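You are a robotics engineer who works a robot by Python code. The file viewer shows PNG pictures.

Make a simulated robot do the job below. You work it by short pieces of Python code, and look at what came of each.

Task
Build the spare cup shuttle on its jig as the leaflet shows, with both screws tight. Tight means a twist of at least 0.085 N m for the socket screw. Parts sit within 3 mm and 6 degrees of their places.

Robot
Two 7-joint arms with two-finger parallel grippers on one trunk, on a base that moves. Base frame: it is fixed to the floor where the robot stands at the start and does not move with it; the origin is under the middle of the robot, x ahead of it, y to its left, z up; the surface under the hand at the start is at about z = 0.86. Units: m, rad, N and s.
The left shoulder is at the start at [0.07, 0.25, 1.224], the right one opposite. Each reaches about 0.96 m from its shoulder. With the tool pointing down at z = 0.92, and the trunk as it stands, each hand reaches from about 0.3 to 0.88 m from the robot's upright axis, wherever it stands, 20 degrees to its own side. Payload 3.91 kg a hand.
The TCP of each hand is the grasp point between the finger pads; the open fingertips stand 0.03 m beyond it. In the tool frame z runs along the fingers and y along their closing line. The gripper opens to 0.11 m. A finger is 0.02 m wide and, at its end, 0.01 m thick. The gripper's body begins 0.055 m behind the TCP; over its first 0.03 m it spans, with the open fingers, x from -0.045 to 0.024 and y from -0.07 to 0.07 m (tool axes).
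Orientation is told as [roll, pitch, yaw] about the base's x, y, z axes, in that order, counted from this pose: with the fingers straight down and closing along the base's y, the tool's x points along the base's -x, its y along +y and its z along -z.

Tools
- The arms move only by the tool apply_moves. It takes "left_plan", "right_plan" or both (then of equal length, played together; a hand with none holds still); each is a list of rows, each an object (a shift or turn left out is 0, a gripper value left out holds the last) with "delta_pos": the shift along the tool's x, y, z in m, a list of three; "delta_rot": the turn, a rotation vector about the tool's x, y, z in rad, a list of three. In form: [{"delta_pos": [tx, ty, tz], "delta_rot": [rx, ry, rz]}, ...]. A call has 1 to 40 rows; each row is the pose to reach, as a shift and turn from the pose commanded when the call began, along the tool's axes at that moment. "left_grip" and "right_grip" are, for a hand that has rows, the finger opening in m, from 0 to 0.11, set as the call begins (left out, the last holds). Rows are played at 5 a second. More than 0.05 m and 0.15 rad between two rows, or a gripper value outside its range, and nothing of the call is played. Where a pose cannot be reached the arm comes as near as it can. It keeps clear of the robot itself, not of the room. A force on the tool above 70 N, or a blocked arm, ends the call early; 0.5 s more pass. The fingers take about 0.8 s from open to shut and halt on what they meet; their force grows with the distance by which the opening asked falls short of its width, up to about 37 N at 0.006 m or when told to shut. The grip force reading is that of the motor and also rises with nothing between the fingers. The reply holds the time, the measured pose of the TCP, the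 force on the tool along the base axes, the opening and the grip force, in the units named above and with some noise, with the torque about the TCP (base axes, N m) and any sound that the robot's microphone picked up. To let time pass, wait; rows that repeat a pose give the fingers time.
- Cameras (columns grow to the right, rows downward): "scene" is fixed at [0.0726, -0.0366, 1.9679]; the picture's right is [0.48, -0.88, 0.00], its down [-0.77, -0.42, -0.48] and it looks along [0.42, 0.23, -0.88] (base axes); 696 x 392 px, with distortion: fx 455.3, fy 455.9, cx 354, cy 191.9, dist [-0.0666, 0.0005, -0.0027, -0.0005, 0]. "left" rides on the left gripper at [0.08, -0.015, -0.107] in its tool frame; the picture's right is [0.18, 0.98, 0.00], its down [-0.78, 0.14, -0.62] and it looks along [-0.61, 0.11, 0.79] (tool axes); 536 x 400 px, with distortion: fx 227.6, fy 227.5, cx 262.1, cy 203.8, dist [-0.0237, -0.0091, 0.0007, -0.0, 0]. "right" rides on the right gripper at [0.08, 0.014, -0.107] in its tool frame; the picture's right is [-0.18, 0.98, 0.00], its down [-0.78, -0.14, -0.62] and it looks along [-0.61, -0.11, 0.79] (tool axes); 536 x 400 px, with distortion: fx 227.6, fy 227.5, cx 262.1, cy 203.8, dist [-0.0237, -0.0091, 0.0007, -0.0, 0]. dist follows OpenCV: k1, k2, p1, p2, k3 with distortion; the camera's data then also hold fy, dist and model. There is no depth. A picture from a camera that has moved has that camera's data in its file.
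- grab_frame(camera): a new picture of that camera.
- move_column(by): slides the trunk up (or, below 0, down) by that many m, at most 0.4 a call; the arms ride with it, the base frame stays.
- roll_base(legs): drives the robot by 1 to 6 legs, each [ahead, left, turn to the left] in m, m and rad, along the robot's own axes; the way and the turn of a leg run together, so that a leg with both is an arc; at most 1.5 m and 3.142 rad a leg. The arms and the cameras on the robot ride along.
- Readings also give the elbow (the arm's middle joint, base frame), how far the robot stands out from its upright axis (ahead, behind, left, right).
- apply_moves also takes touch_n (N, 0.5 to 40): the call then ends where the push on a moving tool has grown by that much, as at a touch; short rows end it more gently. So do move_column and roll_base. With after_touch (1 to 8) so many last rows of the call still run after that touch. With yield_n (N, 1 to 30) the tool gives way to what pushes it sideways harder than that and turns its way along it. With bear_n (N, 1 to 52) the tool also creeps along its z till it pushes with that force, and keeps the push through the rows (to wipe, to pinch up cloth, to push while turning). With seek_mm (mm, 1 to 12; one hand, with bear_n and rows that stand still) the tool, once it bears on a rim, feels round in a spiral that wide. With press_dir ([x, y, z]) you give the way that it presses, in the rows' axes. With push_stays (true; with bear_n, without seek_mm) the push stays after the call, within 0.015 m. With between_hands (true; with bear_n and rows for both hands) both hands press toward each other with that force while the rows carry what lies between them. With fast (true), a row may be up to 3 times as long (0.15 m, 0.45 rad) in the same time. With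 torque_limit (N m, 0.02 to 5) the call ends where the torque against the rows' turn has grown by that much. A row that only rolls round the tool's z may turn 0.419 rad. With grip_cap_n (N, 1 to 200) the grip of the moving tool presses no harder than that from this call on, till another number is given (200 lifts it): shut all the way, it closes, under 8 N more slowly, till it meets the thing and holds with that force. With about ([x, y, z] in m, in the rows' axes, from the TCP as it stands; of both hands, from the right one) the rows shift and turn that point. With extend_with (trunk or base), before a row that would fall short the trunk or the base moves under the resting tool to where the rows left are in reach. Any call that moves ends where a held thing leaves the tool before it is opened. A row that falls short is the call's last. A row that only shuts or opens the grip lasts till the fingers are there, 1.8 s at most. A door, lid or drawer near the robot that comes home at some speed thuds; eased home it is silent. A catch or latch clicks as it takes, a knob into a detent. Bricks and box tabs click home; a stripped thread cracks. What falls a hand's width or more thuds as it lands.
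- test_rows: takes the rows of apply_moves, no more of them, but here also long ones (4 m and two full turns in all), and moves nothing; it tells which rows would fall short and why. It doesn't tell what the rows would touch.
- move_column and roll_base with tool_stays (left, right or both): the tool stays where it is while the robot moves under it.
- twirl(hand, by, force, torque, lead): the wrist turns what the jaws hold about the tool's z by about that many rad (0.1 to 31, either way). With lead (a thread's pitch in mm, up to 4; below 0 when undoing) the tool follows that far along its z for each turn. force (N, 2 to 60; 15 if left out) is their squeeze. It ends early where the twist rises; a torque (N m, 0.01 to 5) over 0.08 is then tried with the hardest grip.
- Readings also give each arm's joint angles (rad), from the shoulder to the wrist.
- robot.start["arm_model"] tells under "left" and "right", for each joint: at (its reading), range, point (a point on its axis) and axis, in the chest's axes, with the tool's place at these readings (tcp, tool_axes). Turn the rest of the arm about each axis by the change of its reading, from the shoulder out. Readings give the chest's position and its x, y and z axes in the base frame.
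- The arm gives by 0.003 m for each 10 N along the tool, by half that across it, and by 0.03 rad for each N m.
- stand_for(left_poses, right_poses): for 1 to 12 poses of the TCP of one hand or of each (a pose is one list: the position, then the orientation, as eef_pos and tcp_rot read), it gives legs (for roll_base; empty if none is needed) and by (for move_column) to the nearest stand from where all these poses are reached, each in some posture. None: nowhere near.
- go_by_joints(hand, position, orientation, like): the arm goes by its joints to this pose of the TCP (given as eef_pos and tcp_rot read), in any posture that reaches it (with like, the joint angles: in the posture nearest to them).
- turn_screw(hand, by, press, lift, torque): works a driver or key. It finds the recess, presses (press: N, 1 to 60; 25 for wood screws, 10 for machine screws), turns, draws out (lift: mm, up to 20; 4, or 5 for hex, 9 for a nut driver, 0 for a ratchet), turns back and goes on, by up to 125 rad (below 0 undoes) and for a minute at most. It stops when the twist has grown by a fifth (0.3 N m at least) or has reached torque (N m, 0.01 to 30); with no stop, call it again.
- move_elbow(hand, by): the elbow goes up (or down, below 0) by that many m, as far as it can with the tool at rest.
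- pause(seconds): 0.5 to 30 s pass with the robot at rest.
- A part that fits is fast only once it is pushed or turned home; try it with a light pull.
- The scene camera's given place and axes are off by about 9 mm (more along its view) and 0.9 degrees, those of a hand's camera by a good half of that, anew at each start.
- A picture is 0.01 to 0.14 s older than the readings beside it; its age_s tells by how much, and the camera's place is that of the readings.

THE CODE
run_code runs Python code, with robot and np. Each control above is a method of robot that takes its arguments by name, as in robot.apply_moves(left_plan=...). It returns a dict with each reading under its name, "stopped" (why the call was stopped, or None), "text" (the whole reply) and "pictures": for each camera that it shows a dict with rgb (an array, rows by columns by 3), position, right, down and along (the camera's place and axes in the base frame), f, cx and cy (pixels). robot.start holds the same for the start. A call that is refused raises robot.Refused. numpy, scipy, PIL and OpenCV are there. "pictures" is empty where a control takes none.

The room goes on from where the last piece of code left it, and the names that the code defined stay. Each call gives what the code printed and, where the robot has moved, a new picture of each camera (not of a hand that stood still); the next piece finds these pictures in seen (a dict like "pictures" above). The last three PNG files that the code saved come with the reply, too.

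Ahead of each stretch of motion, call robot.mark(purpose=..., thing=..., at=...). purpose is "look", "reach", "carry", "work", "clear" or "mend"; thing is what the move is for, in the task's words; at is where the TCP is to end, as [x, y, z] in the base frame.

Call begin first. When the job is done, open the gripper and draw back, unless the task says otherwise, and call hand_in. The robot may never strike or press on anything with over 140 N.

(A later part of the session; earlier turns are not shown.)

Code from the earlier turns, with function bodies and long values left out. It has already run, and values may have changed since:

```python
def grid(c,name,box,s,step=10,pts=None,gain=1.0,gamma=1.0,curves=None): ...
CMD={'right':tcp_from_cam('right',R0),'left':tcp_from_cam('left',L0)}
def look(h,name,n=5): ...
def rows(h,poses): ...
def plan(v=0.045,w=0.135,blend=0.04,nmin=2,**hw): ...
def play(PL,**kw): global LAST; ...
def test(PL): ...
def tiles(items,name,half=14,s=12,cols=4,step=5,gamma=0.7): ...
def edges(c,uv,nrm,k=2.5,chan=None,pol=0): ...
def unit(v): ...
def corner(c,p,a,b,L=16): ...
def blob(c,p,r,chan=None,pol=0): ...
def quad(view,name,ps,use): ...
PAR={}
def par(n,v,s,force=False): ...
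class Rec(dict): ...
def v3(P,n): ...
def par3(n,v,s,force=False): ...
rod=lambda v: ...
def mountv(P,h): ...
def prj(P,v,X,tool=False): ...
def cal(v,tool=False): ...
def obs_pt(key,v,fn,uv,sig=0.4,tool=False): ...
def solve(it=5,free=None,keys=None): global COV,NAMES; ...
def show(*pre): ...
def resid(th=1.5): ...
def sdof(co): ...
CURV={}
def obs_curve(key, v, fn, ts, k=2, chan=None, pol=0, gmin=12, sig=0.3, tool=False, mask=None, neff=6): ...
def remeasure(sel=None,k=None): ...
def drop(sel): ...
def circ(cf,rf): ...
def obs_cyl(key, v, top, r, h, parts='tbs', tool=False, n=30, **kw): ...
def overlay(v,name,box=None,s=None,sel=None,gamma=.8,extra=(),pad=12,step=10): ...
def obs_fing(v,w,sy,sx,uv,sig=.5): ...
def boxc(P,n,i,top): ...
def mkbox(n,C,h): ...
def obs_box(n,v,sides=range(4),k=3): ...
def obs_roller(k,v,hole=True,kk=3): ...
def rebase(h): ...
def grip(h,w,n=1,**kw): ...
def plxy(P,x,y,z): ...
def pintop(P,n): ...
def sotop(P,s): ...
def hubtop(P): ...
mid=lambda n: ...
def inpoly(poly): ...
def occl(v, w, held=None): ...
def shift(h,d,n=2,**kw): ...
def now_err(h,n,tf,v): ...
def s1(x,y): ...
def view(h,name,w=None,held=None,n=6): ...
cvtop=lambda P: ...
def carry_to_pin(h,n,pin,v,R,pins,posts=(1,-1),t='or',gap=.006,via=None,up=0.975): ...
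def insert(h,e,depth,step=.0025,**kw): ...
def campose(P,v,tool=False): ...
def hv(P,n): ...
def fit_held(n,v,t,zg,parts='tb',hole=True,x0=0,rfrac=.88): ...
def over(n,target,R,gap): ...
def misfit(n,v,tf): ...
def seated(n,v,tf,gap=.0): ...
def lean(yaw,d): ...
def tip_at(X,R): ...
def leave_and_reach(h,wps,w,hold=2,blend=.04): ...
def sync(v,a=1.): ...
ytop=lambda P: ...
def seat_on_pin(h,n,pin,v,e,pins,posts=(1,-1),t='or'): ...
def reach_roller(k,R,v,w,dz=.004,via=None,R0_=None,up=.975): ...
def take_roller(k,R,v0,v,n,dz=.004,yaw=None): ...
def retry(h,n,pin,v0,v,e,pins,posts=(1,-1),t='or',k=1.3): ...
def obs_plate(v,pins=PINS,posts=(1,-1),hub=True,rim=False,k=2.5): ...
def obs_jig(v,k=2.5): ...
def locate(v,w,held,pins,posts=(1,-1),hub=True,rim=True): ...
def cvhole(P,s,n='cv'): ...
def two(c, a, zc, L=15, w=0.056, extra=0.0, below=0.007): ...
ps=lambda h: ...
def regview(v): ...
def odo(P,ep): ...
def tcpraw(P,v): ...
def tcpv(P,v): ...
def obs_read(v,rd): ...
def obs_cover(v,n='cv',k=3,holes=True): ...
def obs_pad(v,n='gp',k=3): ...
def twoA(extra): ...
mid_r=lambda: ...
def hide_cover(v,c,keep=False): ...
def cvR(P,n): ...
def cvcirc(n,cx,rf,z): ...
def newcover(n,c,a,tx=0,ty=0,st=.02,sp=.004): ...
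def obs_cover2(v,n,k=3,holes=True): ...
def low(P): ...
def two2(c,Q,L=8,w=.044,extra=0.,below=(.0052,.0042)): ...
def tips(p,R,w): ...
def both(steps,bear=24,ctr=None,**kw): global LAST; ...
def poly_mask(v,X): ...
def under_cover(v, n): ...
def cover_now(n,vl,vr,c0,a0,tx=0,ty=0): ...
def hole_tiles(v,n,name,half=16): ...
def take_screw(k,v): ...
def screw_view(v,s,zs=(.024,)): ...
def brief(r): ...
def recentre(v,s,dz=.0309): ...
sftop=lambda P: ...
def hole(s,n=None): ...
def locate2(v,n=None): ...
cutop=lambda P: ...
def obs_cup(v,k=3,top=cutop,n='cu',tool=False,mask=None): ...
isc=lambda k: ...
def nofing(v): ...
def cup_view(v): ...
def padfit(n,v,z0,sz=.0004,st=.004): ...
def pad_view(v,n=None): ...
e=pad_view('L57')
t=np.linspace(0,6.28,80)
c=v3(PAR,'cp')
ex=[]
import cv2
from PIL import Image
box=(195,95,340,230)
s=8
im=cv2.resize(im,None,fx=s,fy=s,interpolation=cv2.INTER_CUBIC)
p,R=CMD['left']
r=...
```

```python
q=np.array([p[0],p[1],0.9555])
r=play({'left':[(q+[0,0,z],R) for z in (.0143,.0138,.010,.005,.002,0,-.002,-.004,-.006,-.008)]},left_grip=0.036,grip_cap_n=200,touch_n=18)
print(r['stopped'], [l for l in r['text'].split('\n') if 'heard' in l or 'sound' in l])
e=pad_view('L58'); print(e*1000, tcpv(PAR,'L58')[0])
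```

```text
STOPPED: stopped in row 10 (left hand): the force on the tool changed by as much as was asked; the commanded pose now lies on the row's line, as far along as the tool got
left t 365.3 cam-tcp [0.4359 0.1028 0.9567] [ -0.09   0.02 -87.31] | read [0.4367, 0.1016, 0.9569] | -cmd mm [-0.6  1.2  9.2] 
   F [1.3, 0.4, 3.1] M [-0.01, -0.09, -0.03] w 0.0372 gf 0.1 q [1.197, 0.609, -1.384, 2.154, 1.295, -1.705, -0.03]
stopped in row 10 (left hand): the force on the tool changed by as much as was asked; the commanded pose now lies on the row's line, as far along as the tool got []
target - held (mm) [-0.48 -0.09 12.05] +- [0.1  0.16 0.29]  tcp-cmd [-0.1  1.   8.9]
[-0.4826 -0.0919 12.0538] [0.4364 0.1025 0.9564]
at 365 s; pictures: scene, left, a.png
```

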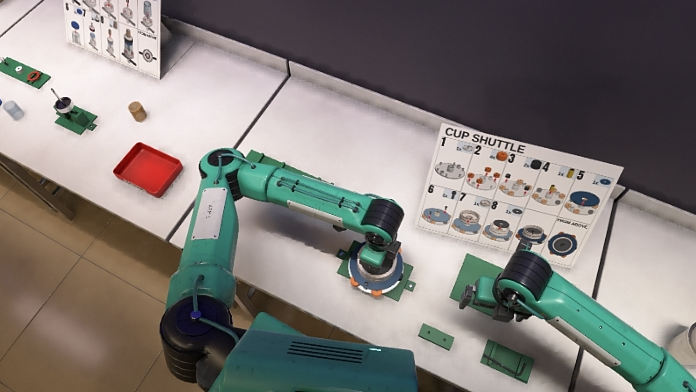

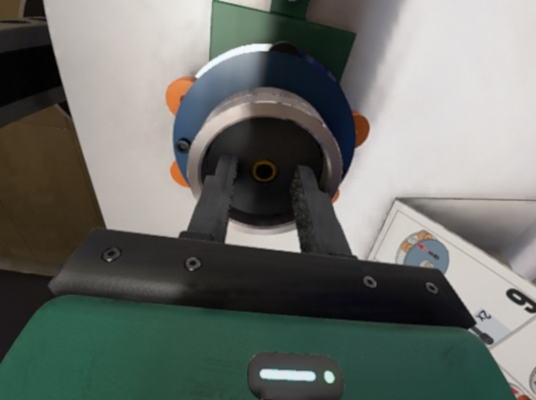

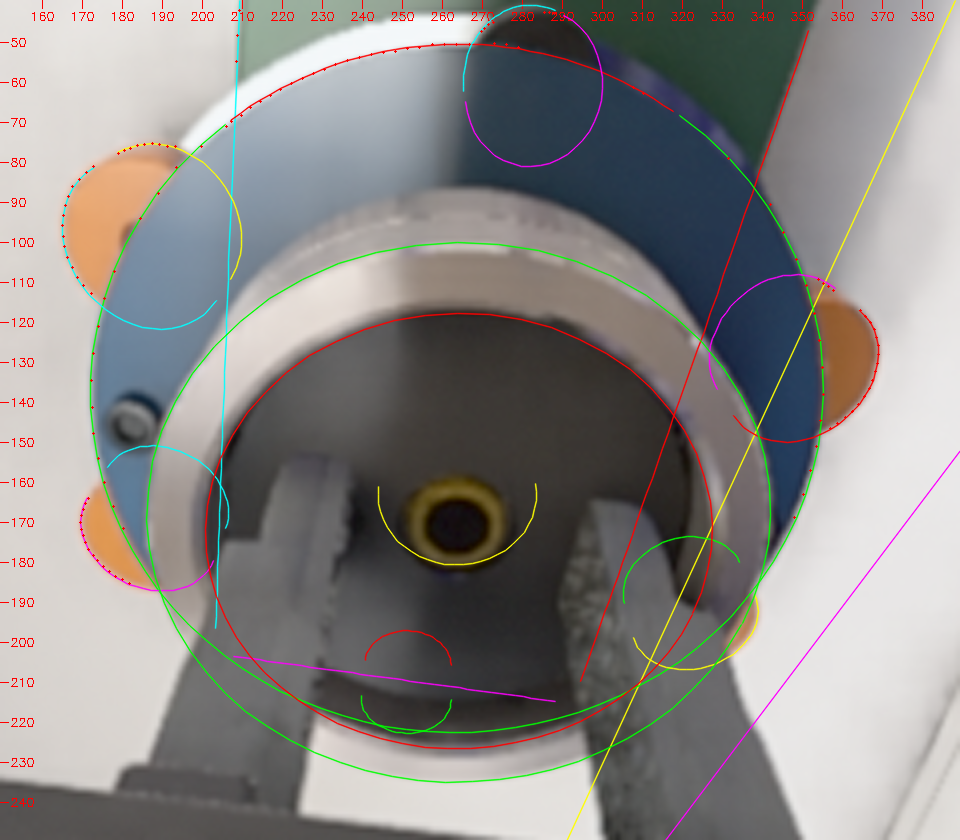

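```python
ks=sorted({k.split('.')[0] for k in PAR if not (k[0] in 'LRS' and k[1].isdigit())}); print(ks)
for n in ks:
    if n.startswith(('pa','pd','cu','cp','hp','tb','ce')):
        try: show(n)
        except Exception as ex: print(n,{k:PAR[k] for k in PAR if k.split('.')[0]==n})
print(sorted({k for k in CURV if any(str(x).startswith(('pa','pd')) for x in k[1:])}))
```

```text
['bk', 'bore', 'bs', 'c1', 'c10', 'c11', 'c12', 'c13', 'c14', 'c2', 'c3', 'c4', 'c5', 'c6', 'c7', 'c8', 'c9', 'cm', 'cm0', 'cm1', 'cm2', 'cm3', 'cp', 'cu', 'cv', 'f', 'g1', 'g2', 'gp', 'gp2', 'h1', 'h2', 'h3', 'h4', 'hc', 'hole', 'hp', 'hp0', 'hp1', 'hp2', 'hub', 'hy', 'jg', 'k1', 'k2', 'left', 'lm', 'lm0', 'lm1', 'lm2', 'lm3', 'o1', 'o2', 'o3', 'o4', 'odo1', 'odo2', 'onFL', 'onFR', 'onL', 'onNL', 'onNR', 'onR', 'or', 'pin', 'pl', 'right', 's1', 's2', 'sc', 'scene', 'sf', 'sh', 'sh0', 'sh1', 'sh2', 'sh3', 'so', 'tz', 'y', 'yc', 'yc2', 'ye']
cp .x=435.92(0.12) .y=103.12(0.15) .z=938.28(0.28)
cu .x=527.81(0.18) .y=-152.45(0.19) .z=898.83(0.29) .r=47.51(0.06) .ri=38.82(0.06) .rh=14.25(0.03) .d=16.96(0.08) .h=32.32(0.14)
hp .x=0.70(nan) .y=0.10(nan) .z=30.20(nan)
hp0 .x=1.07(0.21) .y=0.04(0.11) .z=26.49(0.29) .tx=-0.00(1.00) .ty=0.04(3.50)
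hp1 .x=1.11(0.25) .y=0.15(0.13) .z=26.67(0.49) .tx=8.74(7.54) .ty=-6.85(8.80)
hp2 .x=1.97(0.25) .y=-0.48(0.11) .z=24.77(0.45) .tx=-5.31(5.59) .ty=25.00(6.83)
[]
at 365 s; pictures: none, as the robot has not moved
```

```python
for n in ('gp','gp2','tz','cv','yc','yc2'):
    try: show(n)
    except Exception as ex: print(n,{k:PAR[k] for k in PAR if k.split('.')[0]==n})
print(PAR.get('tz'))
print(sorted({k for k in CURV if any(str(x).startswith('gp') for x in k[1:])}))
grid(L57,'a.png',(195,95,340,230),8,gamma=.45)
```

```text
gp .x=560.90(0.22) .y=340.77(0.28) .z=882.71(0.42) .r=37.85(0.07) .ri=9.45(0.04) .th=0.22(0.22)
gp2 .x=560.87(0.18) .y=340.90(0.25) .z=883.44(0.28)
tz =860.30(0.25)
cv .x=546.92(0.18) .y=508.74(0.21) .z=883.23(0.27) .r=65.86(0.04) .ri=14.25(0.02) .th=4.25(0.07) .a=397.16(1.45) .d=57.42(0.04) .rh=3.43(0.02)
yc .x=-0.26(0.12) .y=-0.02(0.29) .z=11.41(0.24)
yc2 .z=10.00(0.20)
0.860295733686825
[]
at 365 s; pictures: a.png
```

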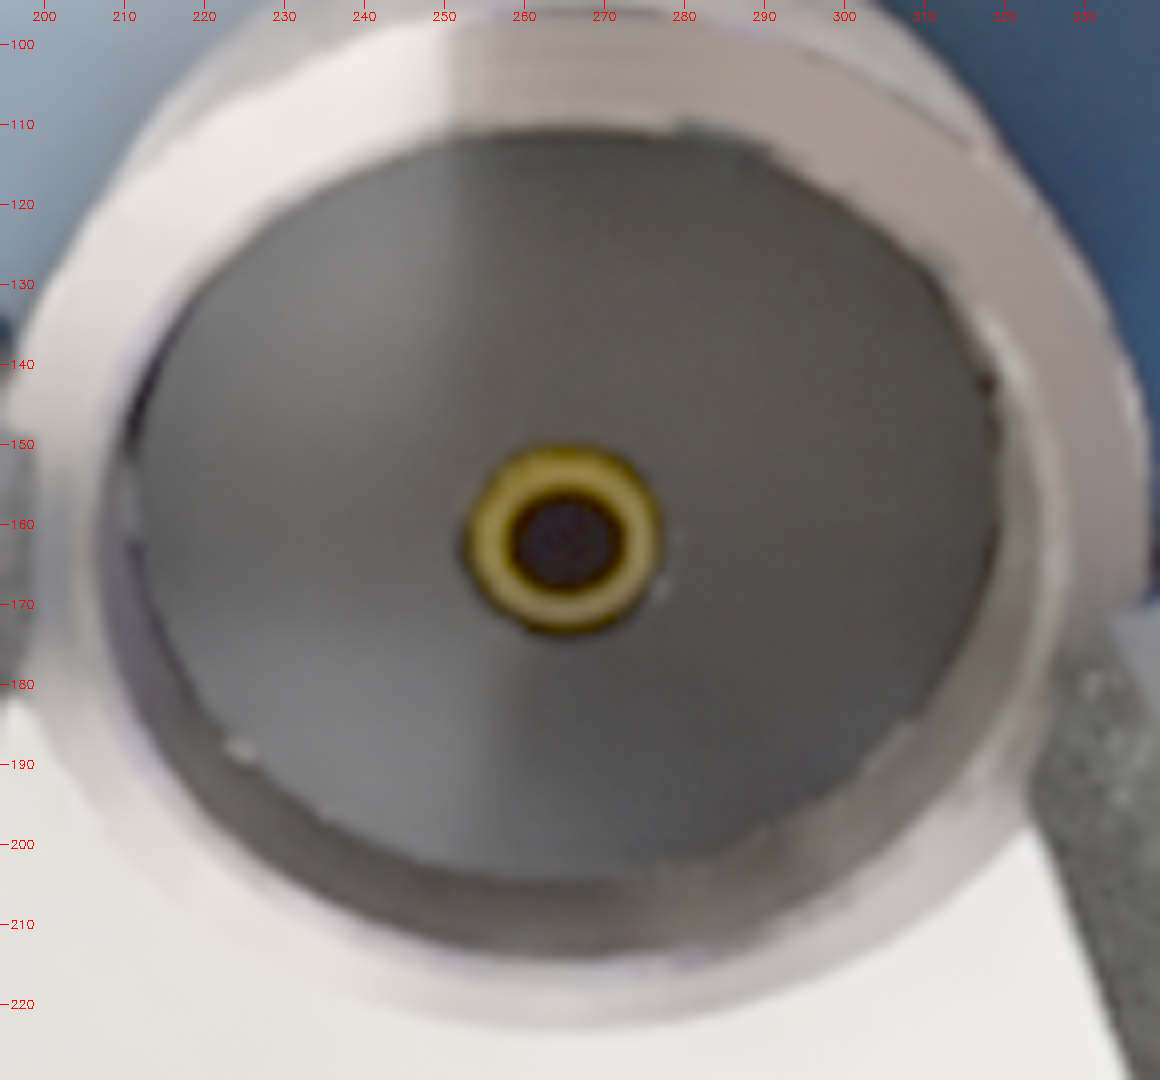

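```python
sync('L58'); p,R=CMD['left']
robot.mark(purpose='clear',thing='cup shuttle',at=[0.42,0.34,1.05])
r=play(plan(left=[(p+[0,0,.045],None)]))
view('left','L59')
PL=plan(left=[(np.array([p[0],p[1]+.02,1.045]),None),(np.array([0.42,0.34,1.05]),None)])
tr=robot.test_rows(left_plan=rows('left',PL['left'])); print(tr['text'][:200])
if 'every row' in tr['text']: r=play(PL,left_grip=0.11)
look('scene','S5',8)
grid(S5,'a.png',(320,220,440,320),9,gamma=.8)
grid(S5,'b.png',(410,115,630,275),5,gamma=1.)
grid(L59,'c.png',(170,20,360,220),5,gamma=.6)
```

```text
left t 366.3 cam-tcp [0.4356 0.102  1.001 ] [ -0.42  -0.08 -87.19] | read [0.4359, 0.102, 1.0014] | -cmd mm [-0.7 -0.5 -0.4] 
   F [-0.1, -0.6, 0.1] M [-0.02, 0.0, 0.01] w 0.0369 gf 0.0 q [1.262, 0.6, -1.323, 2.175, 1.398, -1.766, 0.0]
every row is in reach
left t 369.0 cam-tcp [0.4198 0.3394 1.0476] [  0.03  -0.09 -87.32] | read [0.4217, 0.3379, 1.0486] | -cmd mm [-0.2 -0.6 -2.4] 
   F [-0.5, 0.2, -1.0] M [0.05, 0.0, -0.01] w 0.1093 gf 0.1 q [1.29, 1.283, -1.204, 2.281, 1.571, -1.691, -0.543]
at 369 s; pictures: scene, left, a.png, b.png, c.png
```

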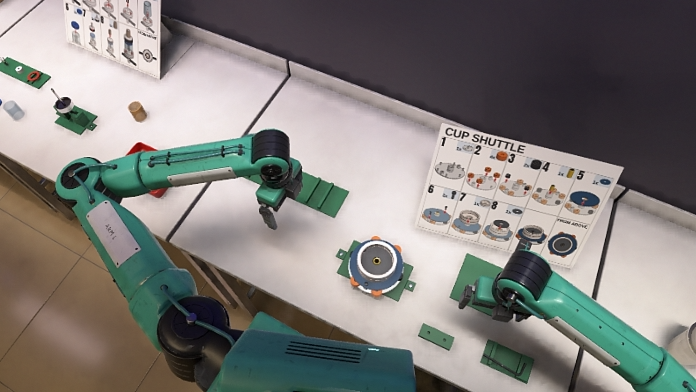

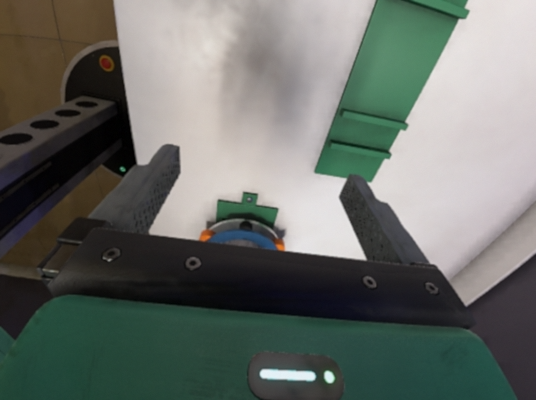

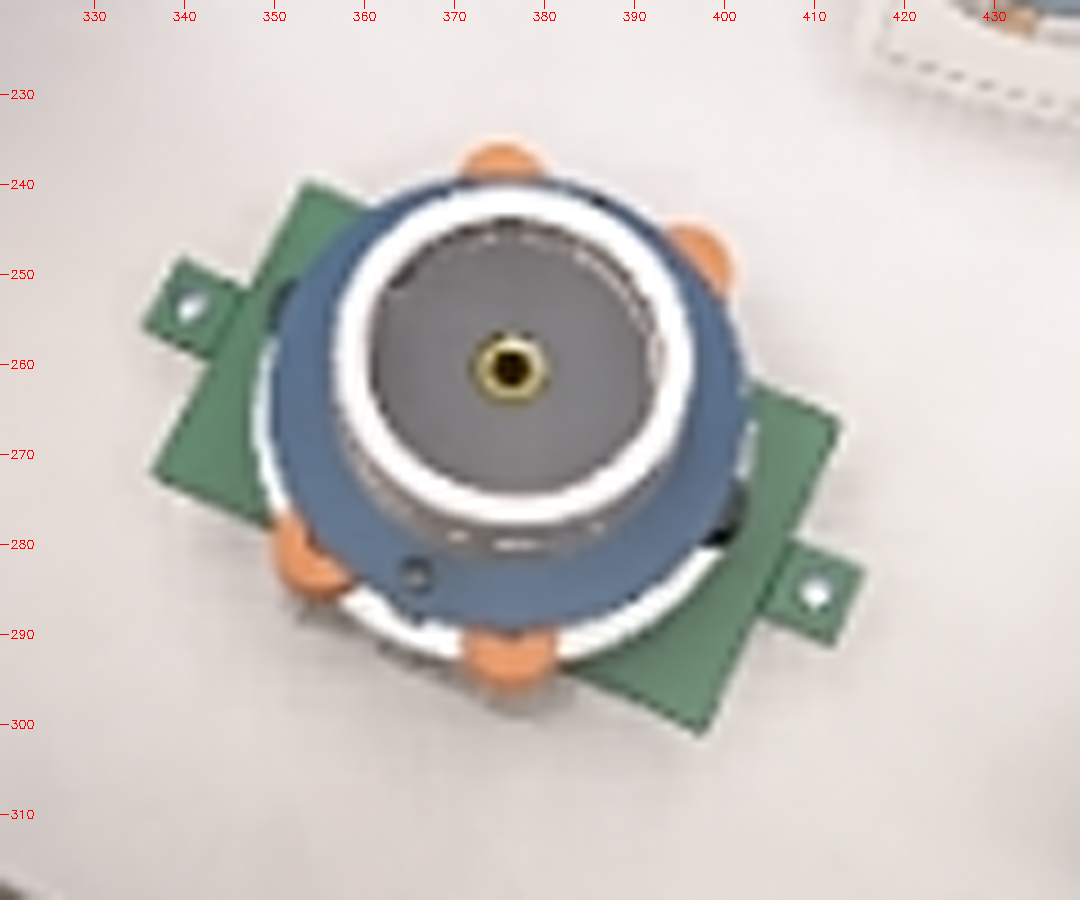

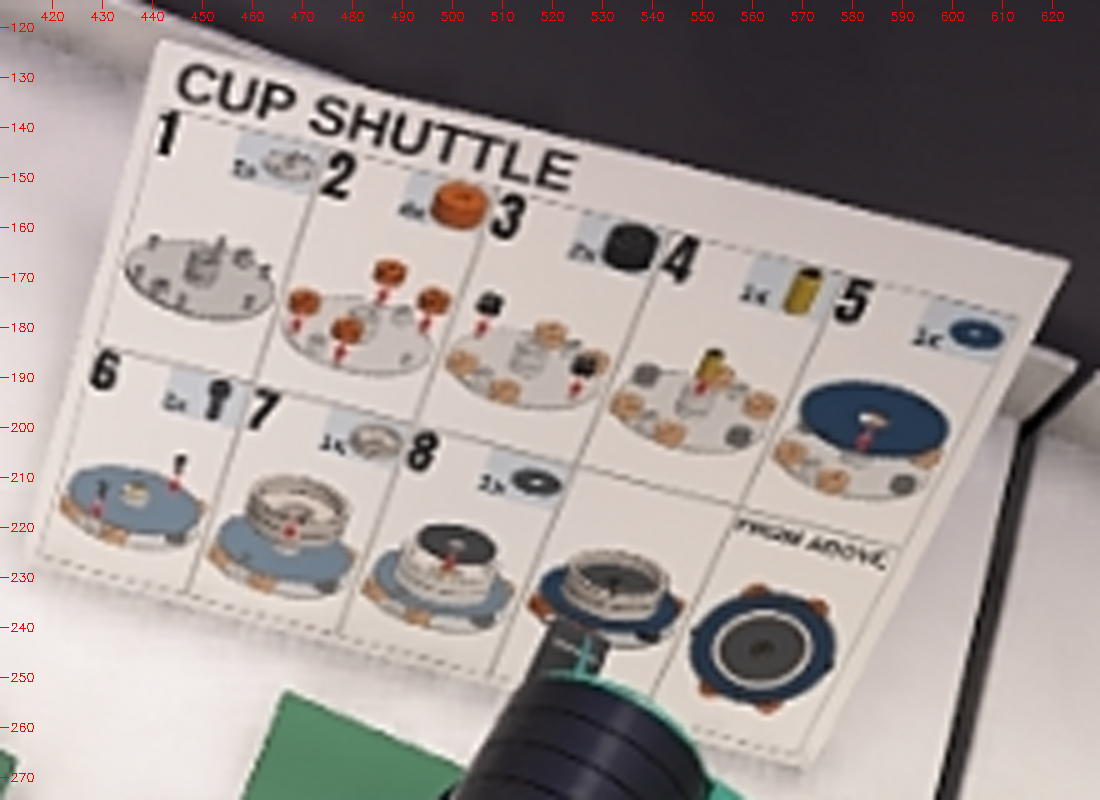

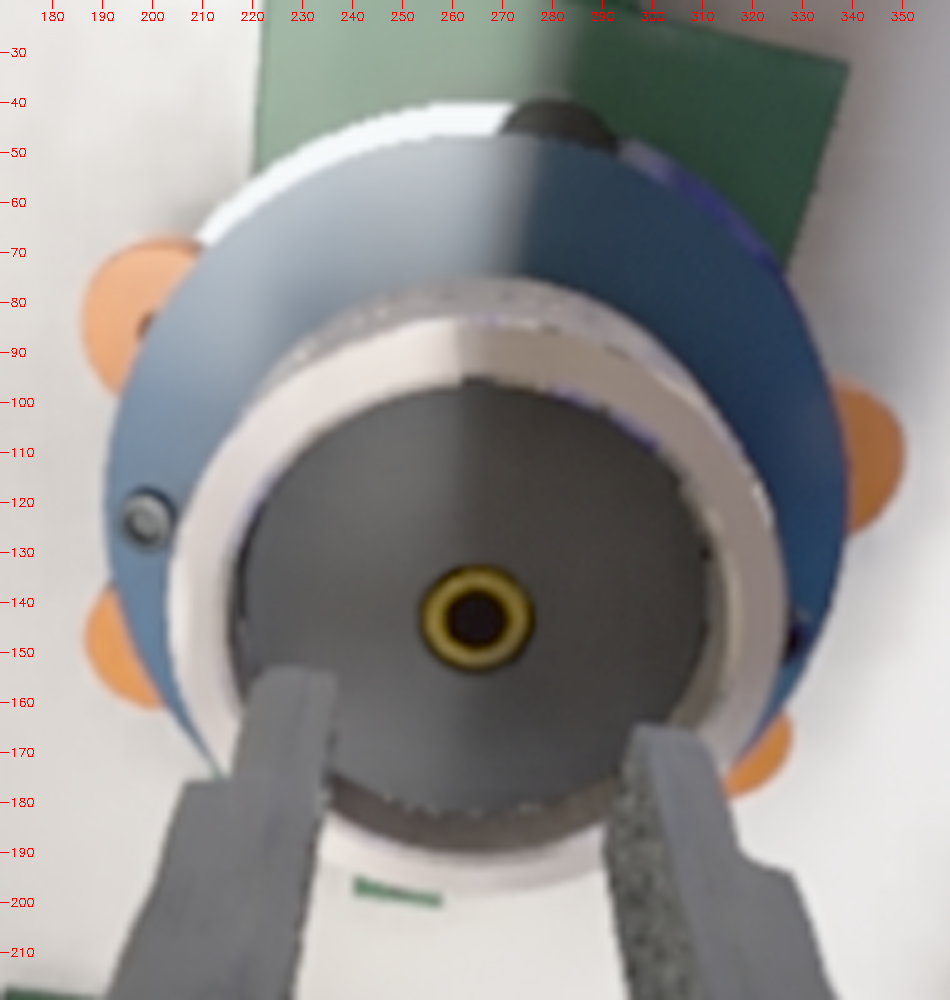

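Request:
hand_in()

```text
Handed in.
```

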